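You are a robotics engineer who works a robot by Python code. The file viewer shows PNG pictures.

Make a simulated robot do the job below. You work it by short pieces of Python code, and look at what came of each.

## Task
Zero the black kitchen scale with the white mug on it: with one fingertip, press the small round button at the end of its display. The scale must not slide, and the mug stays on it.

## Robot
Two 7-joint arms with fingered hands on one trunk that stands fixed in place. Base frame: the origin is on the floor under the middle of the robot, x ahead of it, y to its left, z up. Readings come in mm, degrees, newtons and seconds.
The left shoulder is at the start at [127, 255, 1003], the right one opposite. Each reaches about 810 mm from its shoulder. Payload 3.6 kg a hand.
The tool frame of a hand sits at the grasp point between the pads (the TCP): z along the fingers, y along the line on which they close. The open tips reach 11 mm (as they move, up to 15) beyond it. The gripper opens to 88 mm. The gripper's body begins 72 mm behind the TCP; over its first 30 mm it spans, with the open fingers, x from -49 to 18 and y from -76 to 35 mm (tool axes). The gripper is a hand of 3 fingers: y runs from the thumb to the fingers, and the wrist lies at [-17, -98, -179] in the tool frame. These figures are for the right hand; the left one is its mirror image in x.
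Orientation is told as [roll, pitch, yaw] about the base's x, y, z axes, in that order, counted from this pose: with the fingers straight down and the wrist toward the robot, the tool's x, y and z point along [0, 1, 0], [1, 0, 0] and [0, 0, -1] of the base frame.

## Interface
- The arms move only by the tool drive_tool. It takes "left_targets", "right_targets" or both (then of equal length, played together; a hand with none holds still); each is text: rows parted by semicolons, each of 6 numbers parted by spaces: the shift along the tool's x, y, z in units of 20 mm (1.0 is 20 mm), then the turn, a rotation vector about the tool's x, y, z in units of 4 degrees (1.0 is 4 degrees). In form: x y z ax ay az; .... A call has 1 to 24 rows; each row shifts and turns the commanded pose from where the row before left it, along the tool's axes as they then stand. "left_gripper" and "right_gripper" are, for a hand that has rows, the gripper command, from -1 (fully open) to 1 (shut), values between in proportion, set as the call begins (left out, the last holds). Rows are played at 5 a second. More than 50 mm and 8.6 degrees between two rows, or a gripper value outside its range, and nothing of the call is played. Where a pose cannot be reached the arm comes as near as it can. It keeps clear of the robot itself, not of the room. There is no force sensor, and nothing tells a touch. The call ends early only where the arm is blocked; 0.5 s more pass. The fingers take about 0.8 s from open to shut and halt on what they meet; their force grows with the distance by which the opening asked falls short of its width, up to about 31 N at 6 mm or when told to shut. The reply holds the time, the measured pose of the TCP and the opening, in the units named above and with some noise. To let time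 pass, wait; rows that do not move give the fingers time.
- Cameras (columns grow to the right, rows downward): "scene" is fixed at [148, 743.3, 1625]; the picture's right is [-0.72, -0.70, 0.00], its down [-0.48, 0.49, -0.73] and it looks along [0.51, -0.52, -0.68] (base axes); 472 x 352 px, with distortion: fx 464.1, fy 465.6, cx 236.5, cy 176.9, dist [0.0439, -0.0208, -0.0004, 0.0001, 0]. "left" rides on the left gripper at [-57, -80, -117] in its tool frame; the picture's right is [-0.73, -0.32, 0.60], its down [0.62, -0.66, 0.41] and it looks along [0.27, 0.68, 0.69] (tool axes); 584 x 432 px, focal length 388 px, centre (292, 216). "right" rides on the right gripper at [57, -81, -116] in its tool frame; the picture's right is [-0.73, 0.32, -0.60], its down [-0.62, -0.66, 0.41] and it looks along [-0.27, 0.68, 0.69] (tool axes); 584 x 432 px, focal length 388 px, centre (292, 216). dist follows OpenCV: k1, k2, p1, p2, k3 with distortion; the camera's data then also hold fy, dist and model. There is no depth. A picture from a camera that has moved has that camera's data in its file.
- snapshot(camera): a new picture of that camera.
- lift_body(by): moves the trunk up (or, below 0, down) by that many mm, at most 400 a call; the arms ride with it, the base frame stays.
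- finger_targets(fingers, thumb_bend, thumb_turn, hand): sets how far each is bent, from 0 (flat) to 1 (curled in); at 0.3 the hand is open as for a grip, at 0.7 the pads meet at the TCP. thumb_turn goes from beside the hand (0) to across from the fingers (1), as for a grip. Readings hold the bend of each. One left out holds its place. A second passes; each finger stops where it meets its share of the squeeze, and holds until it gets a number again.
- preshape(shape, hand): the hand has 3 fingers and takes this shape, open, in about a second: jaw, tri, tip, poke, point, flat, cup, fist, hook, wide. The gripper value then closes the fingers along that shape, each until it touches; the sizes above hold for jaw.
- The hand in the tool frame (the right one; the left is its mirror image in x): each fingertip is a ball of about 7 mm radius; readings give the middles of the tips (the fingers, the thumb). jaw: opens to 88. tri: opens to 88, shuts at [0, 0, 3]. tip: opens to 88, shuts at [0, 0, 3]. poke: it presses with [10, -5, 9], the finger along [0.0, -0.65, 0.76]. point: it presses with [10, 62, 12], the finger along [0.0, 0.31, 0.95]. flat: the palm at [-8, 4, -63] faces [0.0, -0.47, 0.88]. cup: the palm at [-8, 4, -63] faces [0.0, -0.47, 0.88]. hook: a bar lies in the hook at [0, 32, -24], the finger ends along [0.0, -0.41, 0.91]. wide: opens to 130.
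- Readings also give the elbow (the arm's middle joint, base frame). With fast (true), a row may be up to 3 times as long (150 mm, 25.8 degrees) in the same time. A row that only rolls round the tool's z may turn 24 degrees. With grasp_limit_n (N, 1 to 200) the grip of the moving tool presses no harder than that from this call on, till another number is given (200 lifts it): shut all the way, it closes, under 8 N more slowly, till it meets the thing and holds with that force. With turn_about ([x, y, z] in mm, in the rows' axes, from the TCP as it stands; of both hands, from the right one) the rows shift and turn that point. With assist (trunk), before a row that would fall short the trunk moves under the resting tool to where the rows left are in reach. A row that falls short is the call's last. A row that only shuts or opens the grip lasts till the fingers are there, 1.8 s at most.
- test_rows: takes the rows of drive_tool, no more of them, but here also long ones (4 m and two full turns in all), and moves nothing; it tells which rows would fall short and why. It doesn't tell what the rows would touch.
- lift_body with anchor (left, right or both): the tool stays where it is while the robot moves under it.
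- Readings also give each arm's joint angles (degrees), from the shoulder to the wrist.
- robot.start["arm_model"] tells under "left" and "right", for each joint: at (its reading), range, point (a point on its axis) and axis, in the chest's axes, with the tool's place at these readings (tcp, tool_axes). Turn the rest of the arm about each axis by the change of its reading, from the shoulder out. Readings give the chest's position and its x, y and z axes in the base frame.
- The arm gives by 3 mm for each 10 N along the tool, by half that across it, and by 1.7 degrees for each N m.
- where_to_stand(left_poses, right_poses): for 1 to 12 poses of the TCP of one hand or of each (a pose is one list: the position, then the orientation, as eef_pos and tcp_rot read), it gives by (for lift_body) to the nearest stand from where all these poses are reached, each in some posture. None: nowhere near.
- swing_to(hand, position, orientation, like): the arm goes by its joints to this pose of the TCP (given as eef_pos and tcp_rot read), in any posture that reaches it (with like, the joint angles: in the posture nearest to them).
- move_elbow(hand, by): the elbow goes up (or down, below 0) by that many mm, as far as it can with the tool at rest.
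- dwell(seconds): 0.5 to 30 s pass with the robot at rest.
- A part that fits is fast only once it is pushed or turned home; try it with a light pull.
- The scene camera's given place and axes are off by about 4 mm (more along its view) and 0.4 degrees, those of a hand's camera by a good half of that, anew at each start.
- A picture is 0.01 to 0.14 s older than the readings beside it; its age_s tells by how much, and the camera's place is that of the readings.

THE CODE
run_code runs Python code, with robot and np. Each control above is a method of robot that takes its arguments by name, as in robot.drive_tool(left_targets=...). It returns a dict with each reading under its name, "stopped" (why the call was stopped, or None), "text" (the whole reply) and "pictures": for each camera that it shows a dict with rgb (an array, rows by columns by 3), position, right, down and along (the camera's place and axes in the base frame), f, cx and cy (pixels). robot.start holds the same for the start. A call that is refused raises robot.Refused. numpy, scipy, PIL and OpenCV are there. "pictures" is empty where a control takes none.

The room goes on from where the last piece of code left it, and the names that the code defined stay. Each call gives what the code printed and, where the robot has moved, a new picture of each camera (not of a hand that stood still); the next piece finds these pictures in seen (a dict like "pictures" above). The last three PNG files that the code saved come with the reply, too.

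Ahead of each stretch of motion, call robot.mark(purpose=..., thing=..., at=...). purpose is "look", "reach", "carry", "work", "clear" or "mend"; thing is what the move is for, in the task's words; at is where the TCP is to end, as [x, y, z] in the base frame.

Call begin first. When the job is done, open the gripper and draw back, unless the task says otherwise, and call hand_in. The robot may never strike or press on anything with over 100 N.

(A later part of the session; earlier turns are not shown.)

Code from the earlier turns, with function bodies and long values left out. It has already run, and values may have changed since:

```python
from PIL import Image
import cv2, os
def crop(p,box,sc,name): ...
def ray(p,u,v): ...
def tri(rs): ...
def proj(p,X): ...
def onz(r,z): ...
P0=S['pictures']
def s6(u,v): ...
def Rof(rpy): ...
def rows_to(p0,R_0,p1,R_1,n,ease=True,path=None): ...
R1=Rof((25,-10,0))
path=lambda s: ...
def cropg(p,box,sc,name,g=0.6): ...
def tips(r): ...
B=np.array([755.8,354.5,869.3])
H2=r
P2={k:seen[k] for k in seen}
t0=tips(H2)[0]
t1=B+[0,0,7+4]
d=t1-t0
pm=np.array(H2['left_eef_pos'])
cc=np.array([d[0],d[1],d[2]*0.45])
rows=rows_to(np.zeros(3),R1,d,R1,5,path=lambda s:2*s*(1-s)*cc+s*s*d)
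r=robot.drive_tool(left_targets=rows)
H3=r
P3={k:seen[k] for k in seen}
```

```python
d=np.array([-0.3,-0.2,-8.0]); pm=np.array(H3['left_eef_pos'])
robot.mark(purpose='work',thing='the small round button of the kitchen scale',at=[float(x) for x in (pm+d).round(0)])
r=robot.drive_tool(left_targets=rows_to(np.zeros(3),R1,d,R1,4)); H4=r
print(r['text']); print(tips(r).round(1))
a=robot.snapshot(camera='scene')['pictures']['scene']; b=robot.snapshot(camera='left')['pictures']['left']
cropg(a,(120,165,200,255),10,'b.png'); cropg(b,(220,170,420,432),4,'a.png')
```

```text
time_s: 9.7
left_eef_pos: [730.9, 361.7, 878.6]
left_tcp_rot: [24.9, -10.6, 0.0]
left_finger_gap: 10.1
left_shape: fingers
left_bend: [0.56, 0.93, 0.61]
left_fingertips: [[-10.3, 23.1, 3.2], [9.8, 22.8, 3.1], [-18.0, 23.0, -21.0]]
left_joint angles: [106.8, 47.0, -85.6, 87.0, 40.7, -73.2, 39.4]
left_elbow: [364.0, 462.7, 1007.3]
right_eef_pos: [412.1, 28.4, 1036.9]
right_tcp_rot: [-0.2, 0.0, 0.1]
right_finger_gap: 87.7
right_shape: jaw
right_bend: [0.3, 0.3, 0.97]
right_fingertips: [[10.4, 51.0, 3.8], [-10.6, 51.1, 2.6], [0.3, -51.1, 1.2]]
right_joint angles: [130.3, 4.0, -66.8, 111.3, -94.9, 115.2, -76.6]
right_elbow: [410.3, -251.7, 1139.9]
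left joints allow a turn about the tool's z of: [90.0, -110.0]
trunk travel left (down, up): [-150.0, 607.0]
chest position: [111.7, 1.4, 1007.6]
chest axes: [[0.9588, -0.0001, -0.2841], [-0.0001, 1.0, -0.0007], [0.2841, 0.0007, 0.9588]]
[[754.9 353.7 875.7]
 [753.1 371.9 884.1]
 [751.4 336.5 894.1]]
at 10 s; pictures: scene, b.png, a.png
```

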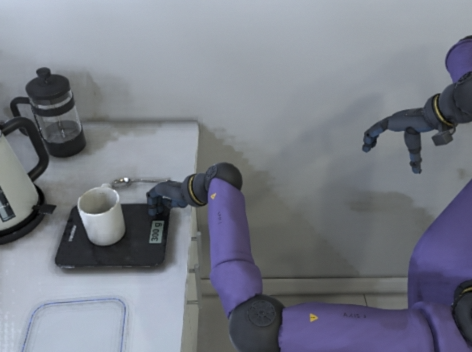

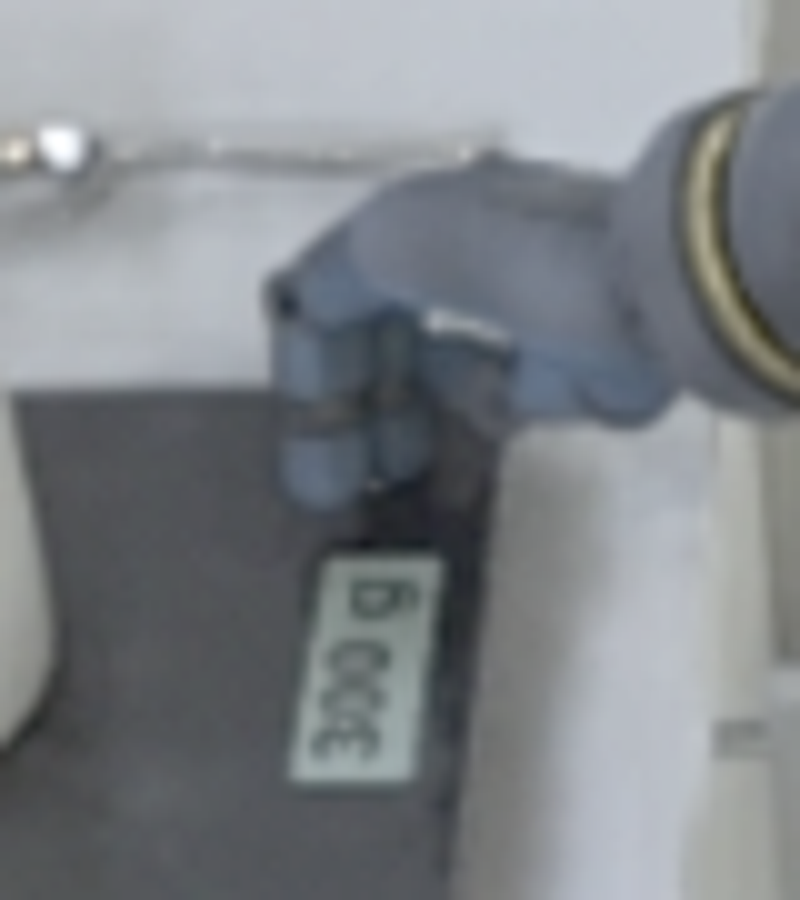

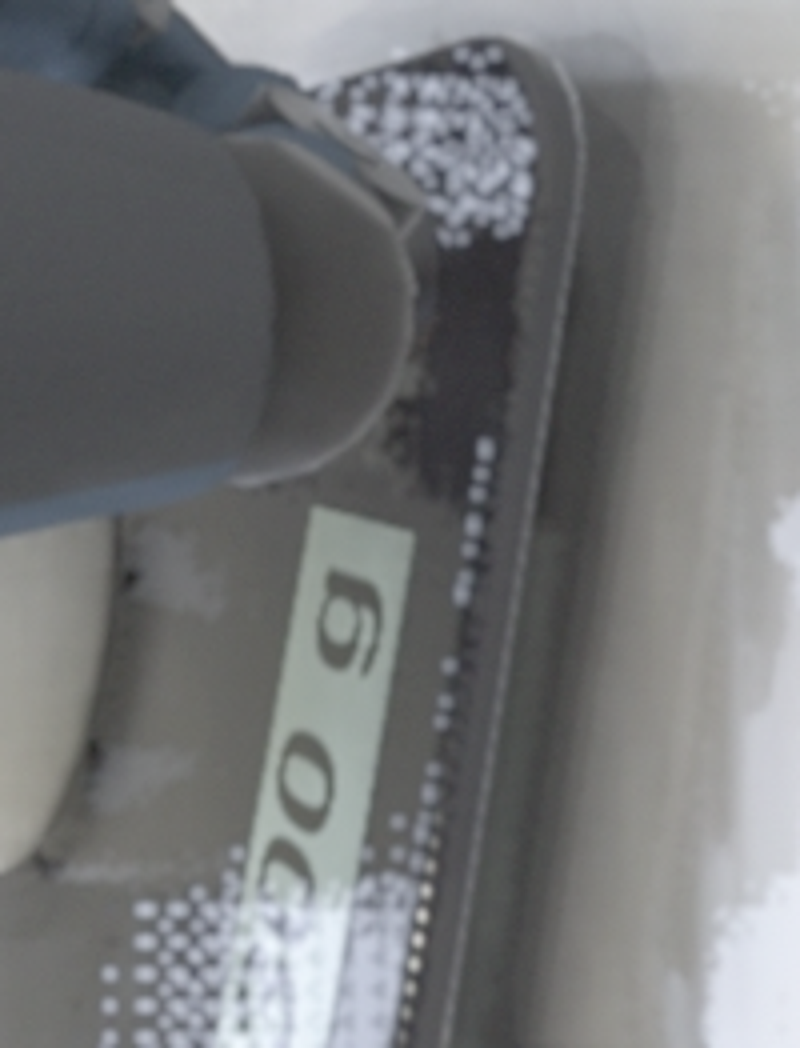

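```python
def avg(cam,n=4):
    ps=[robot.snapshot(camera=cam)['pictures'][cam] for _ in range(n)]
    p=dict(ps[-1]); p['rgb']=np.mean([q['rgb'] for q in ps],0); return p
b2=avg('left',3); a2=avg('scene',1)
def big(p,box,sc,lo=0,hi=110):
    x=np.clip((np.array(p['rgb'],float)-lo)/(hi-lo),0,1)**0.8*255
    im=Image.fromarray(x.astype(np.uint8)).crop(box); return np.array(im.resize((im.width*sc,im.height*sc),Image.BICUBIC))
Image.fromarray(np.hstack([big(P3['left'],(305,205,355,280),10),big(b2,(305,205,355,280),10)])).save('a.png')
Image.fromarray(np.hstack([big(P3['scene'],(140,195,175,250),14,0,200),big(a2,(140,195,175,250),14,0,200)])).save('b.png')
```

```text
at 10 s; pictures: a.png, b.png
```

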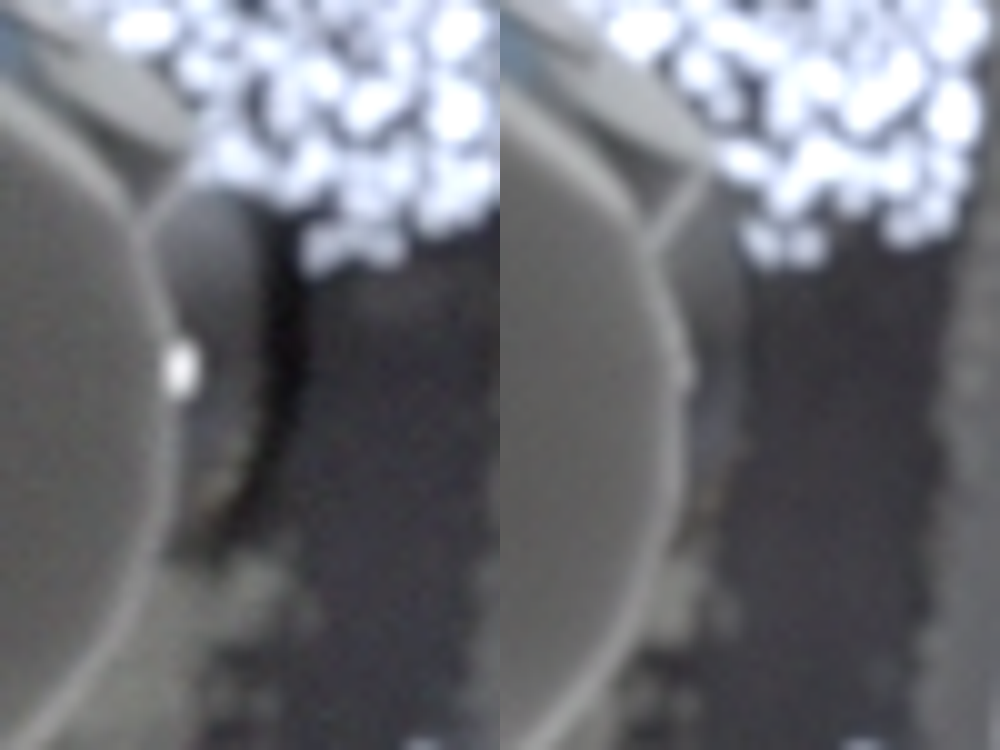

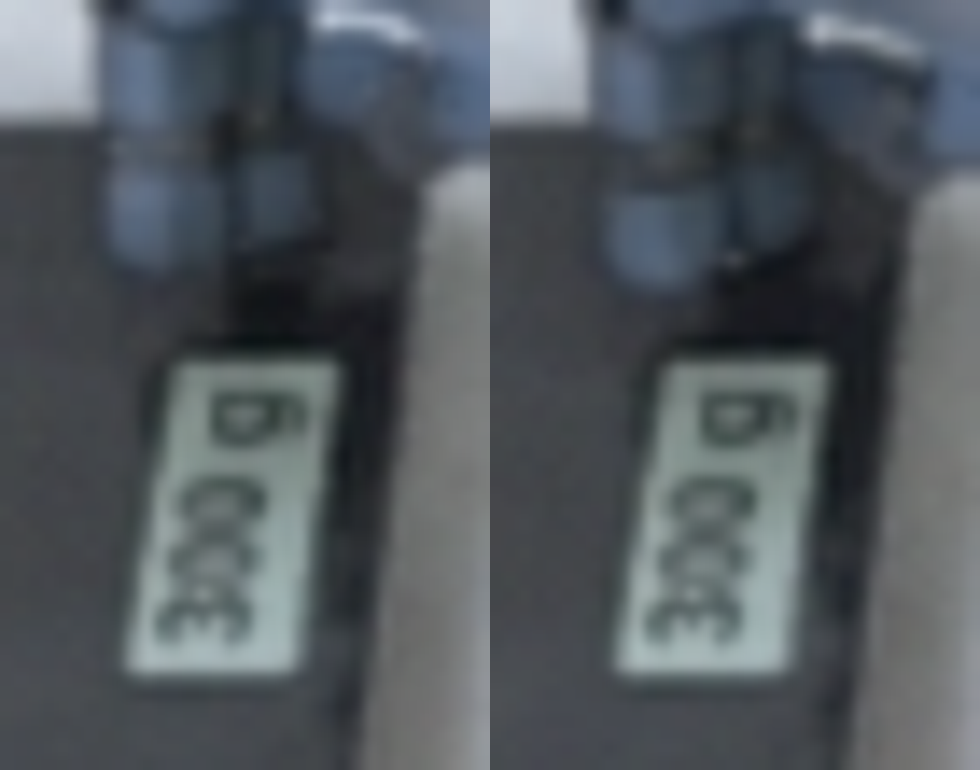

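```python
d=np.array([0,0,42.0]); pm=np.array([730.0,362.4,874.7])
robot.mark(purpose='clear',thing='the small round button of the kitchen scale',at=[float(x) for x in (pm+d).round(0)])
r=robot.drive_tool(left_targets=rows_to(np.zeros(3),R1,d,R1,4)); H5=r
print(r['text']); print(tips(r).round(1))
a=robot.snapshot(camera='scene')['pictures']['scene']; b=robot.snapshot(camera='left')['pictures']['left']
cropg(a,(40,165,200,285),6,'b.png'); cropg(b,(260,200,460,432),4,'a.png')
```

```text
time_s: 10.9
left_eef_pos: [730.2, 361.2, 914.8]
left_tcp_rot: [24.9, -10.0, -0.1]
left_finger_gap: 10.6
left_shape: fingers
left_bend: [0.54, 0.93, 0.61]
left_fingertips: [[-9.9, 24.6, 4.2], [9.6, 24.8, 4.3], [-17.3, 22.5, -21.7]]
left_joint angles: [110.6, 46.2, -84.8, 85.7, 44.5, -75.9, 35.8]
left_elbow: [361.7, 460.3, 1024.8]
right_eef_pos: [412.6, 28.6, 1036.9]
right_tcp_rot: [-0.2, 0.0, 0.0]
right_finger_gap: 87.7
right_shape: jaw
right_bend: [0.3, 0.3, 0.97]
right_fingertips: [[10.4, 51.0, 3.8], [-10.6, 51.1, 2.6], [0.3, -51.1, 1.2]]
right_joint angles: [130.1, 4.1, -66.9, 111.4, -94.9, 115.2, -76.5]
right_elbow: [406.9, -250.5, 1143.2]
left joints allow a turn about the tool's z of: [80.0, -110.0]
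trunk travel left (down, up): [-150.0, 607.0]
chest position: [112.5, 1.1, 1008.6]
chest axes: [[0.959, -0.0003, -0.2836], [0.0, 1.0, -0.001], [0.2836, 0.0009, 0.959]]
[[755.8 353.9 911.2]
 [754.6 371.7 919.2]
 [750.2 336.3 930.9]]
at 11 s; pictures: scene, left, b.png, a.png
```

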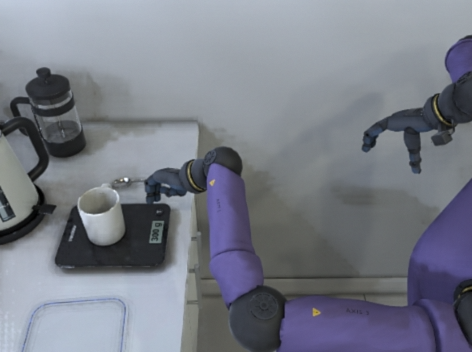

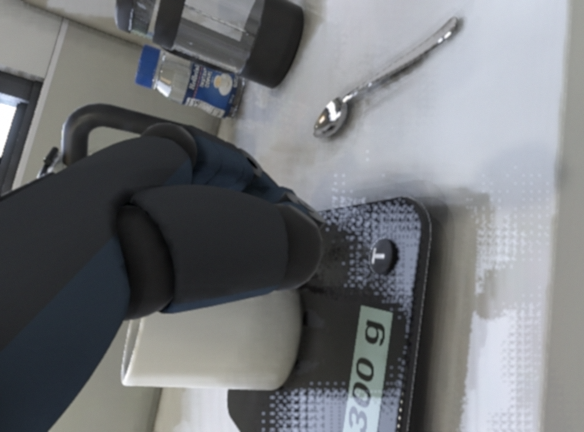

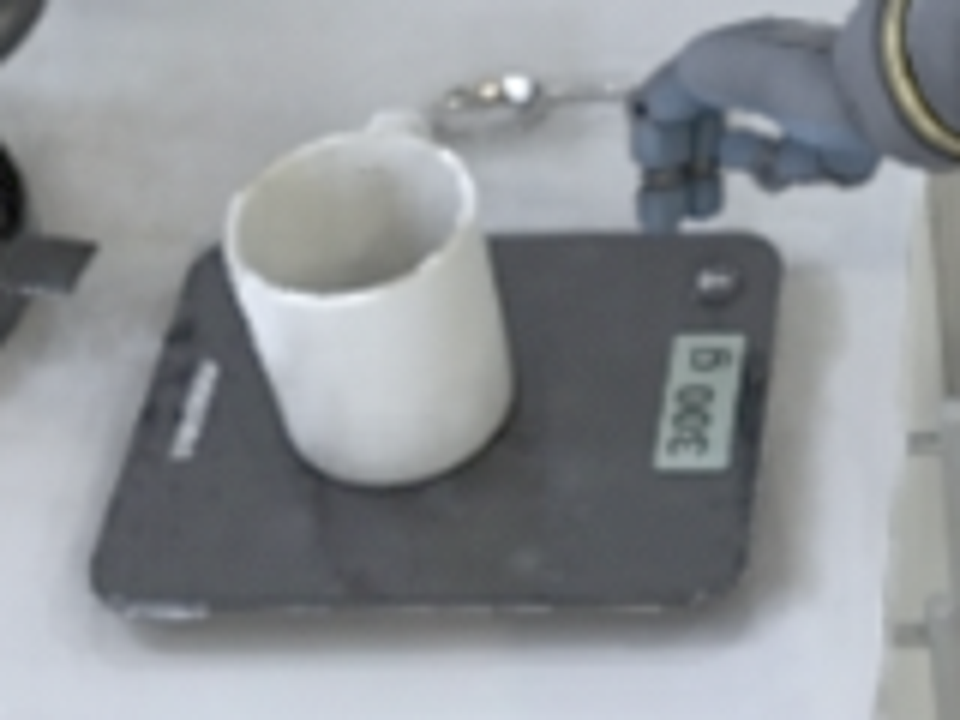

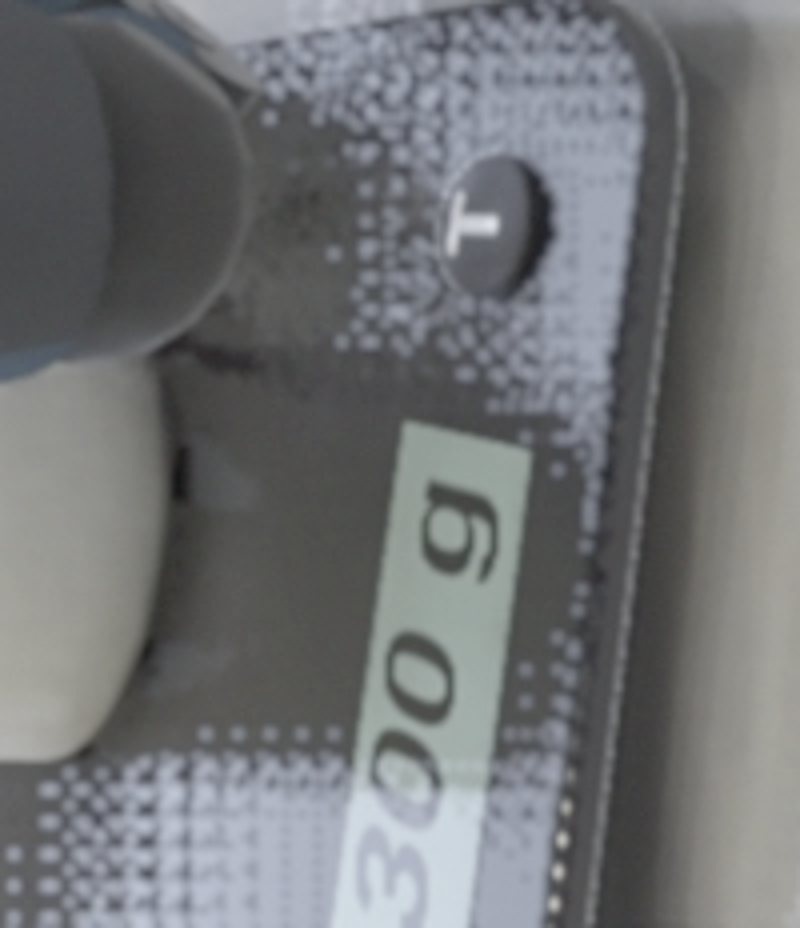

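```python
r=robot.dwell(seconds=2.0); H6=r; print(r['time_s'],tips(r).round(1))
a=robot.snapshot(camera='scene')['pictures']['scene']; b=robot.snapshot(camera='left')['pictures']['left']
cropg(b,(260,200,460,432),4,'a.png')
```

```text
12.9 [[755.9 354.  911. ]
 [754.7 371.8 919. ]
 [750.3 336.4 930.7]]
at 13 s; pictures: scene, a.png
```

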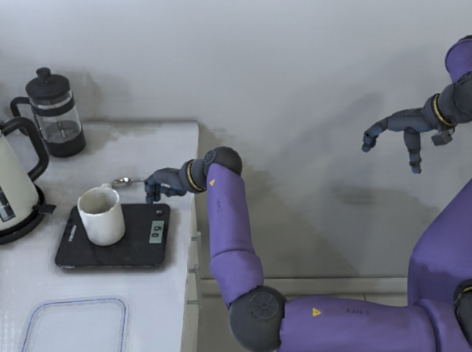

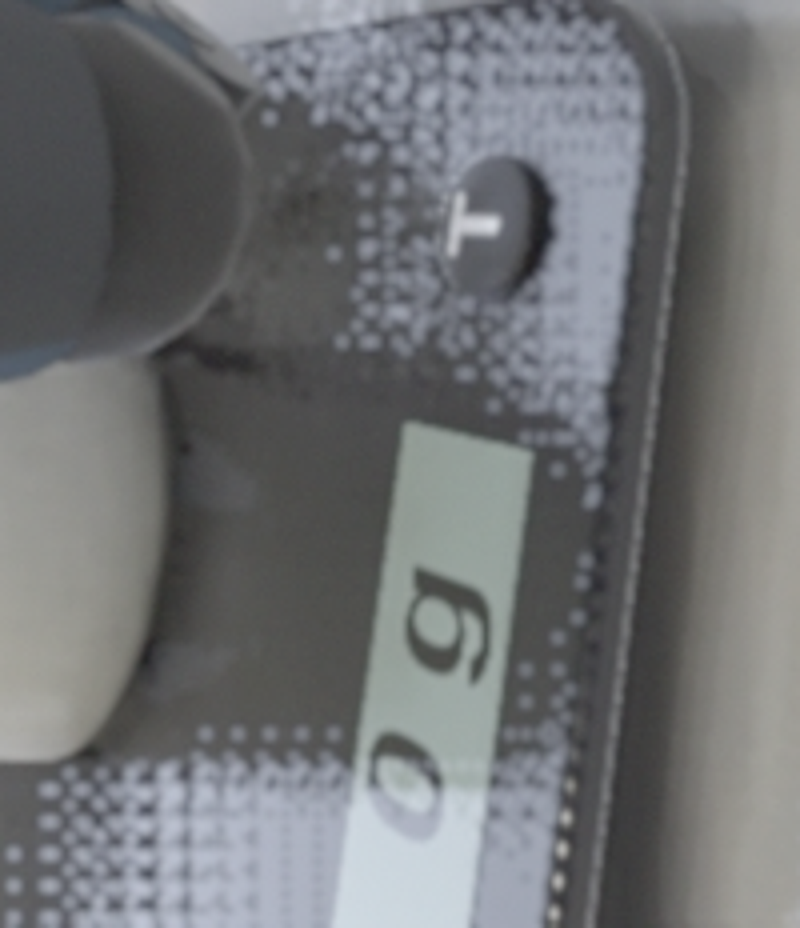

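```python
pa=np.array(H6['left_eef_pos']); pe=np.array([580.,370,1030]); cc=np.array([700.,363,1000])
robot.mark(purpose='clear',thing='the kitchen scale',at=pe.tolist())
rows=rows_to(pa,R1,pe,Rof((5,-10,0)),8,path=lambda s:(1-s)**2*pa+2*s*(1-s)*cc+s*s*pe)
r=robot.drive_tool(left_targets=rows,left_gripper=-1); print(r['text'])
a=robot.snapshot(camera='scene')['pictures']['scene']
f=lambda p:np.array(Image.fromarray(p['rgb']).crop((40,165,200,285)).resize((640,480),Image.BICUBIC))
Image.fromarray(np.hstack([f(P0['scene']),f(a)])).save('a.png')
g=lambda p:cv2.cvtColor(p['rgb'][180:275,50:175],cv2.COLOR_RGB2GRAY).astype(np.float32)
print(cv2.phaseCorrelate(g(P0['scene']),g(a)))
```

```text
time_s: 15.0
left_eef_pos: [579.4, 371.0, 1031.6]
left_tcp_rot: [5.0, -10.1, 0.1]
left_finger_gap: 82.7
left_shape: point
left_bend: [0.67, 0.96, 0.6]
left_fingertips: [[-10.2, 10.9, 2.8], [10.5, 11.6, 3.0], [-19.3, 20.5, -17.9]]
left_joint angles: [118.6, 68.6, -68.3, 110.8, 71.7, -86.6, 37.9]
left_elbow: [260.5, 534.2, 1046.0]
right_eef_pos: [412.8, 28.5, 1036.8]
right_tcp_rot: [-0.2, 0.0, 0.0]
right_finger_gap: 87.7
right_shape: jaw
right_bend: [0.3, 0.3, 0.97]
right_fingertips: [[10.4, 51.0, 3.8], [-10.6, 51.1, 2.6], [0.3, -51.1, 1.2]]
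right_joint angles: [129.7, 4.2, -67.2, 111.6, -95.2, 114.9, -76.6]
right_elbow: [406.7, -251.3, 1147.2]
left joints allow a turn about the tool's z of: [140.0, -150.0]
trunk travel left (down, up): [-150.0, 607.0]
chest position: [110.9, 1.7, 1010.9]
chest axes: [[0.9598, -0.0004, -0.2808], [0.0001, 1.0, -0.0012], [0.2808, 0.0011, 0.9598]]
((0.5086762786373811, -0.058200717731679674), 0.9423310782114664)
at 15 s; pictures: scene, left, a.png
```

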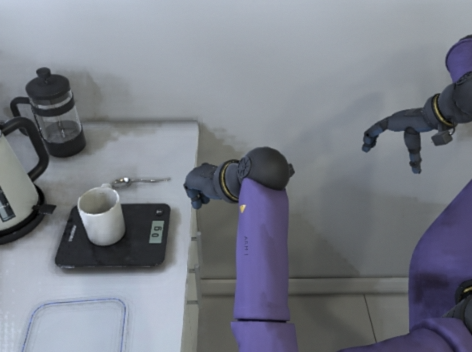

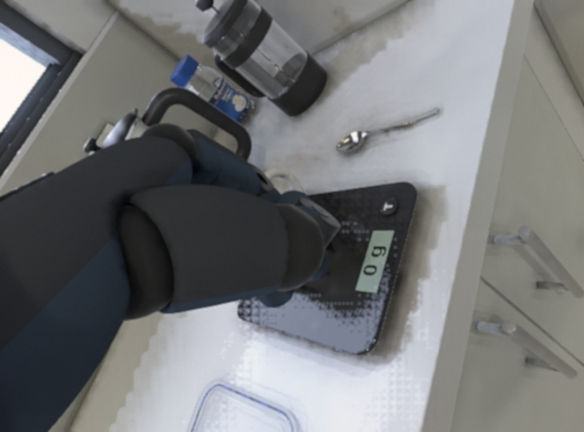

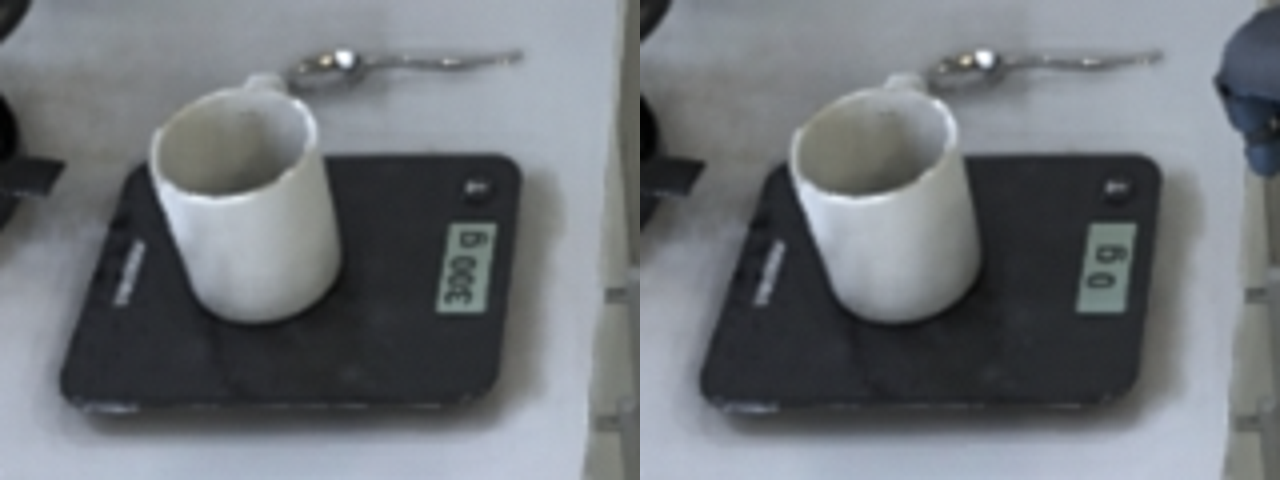

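Request:
hand_in()

```text
Handed in.
```

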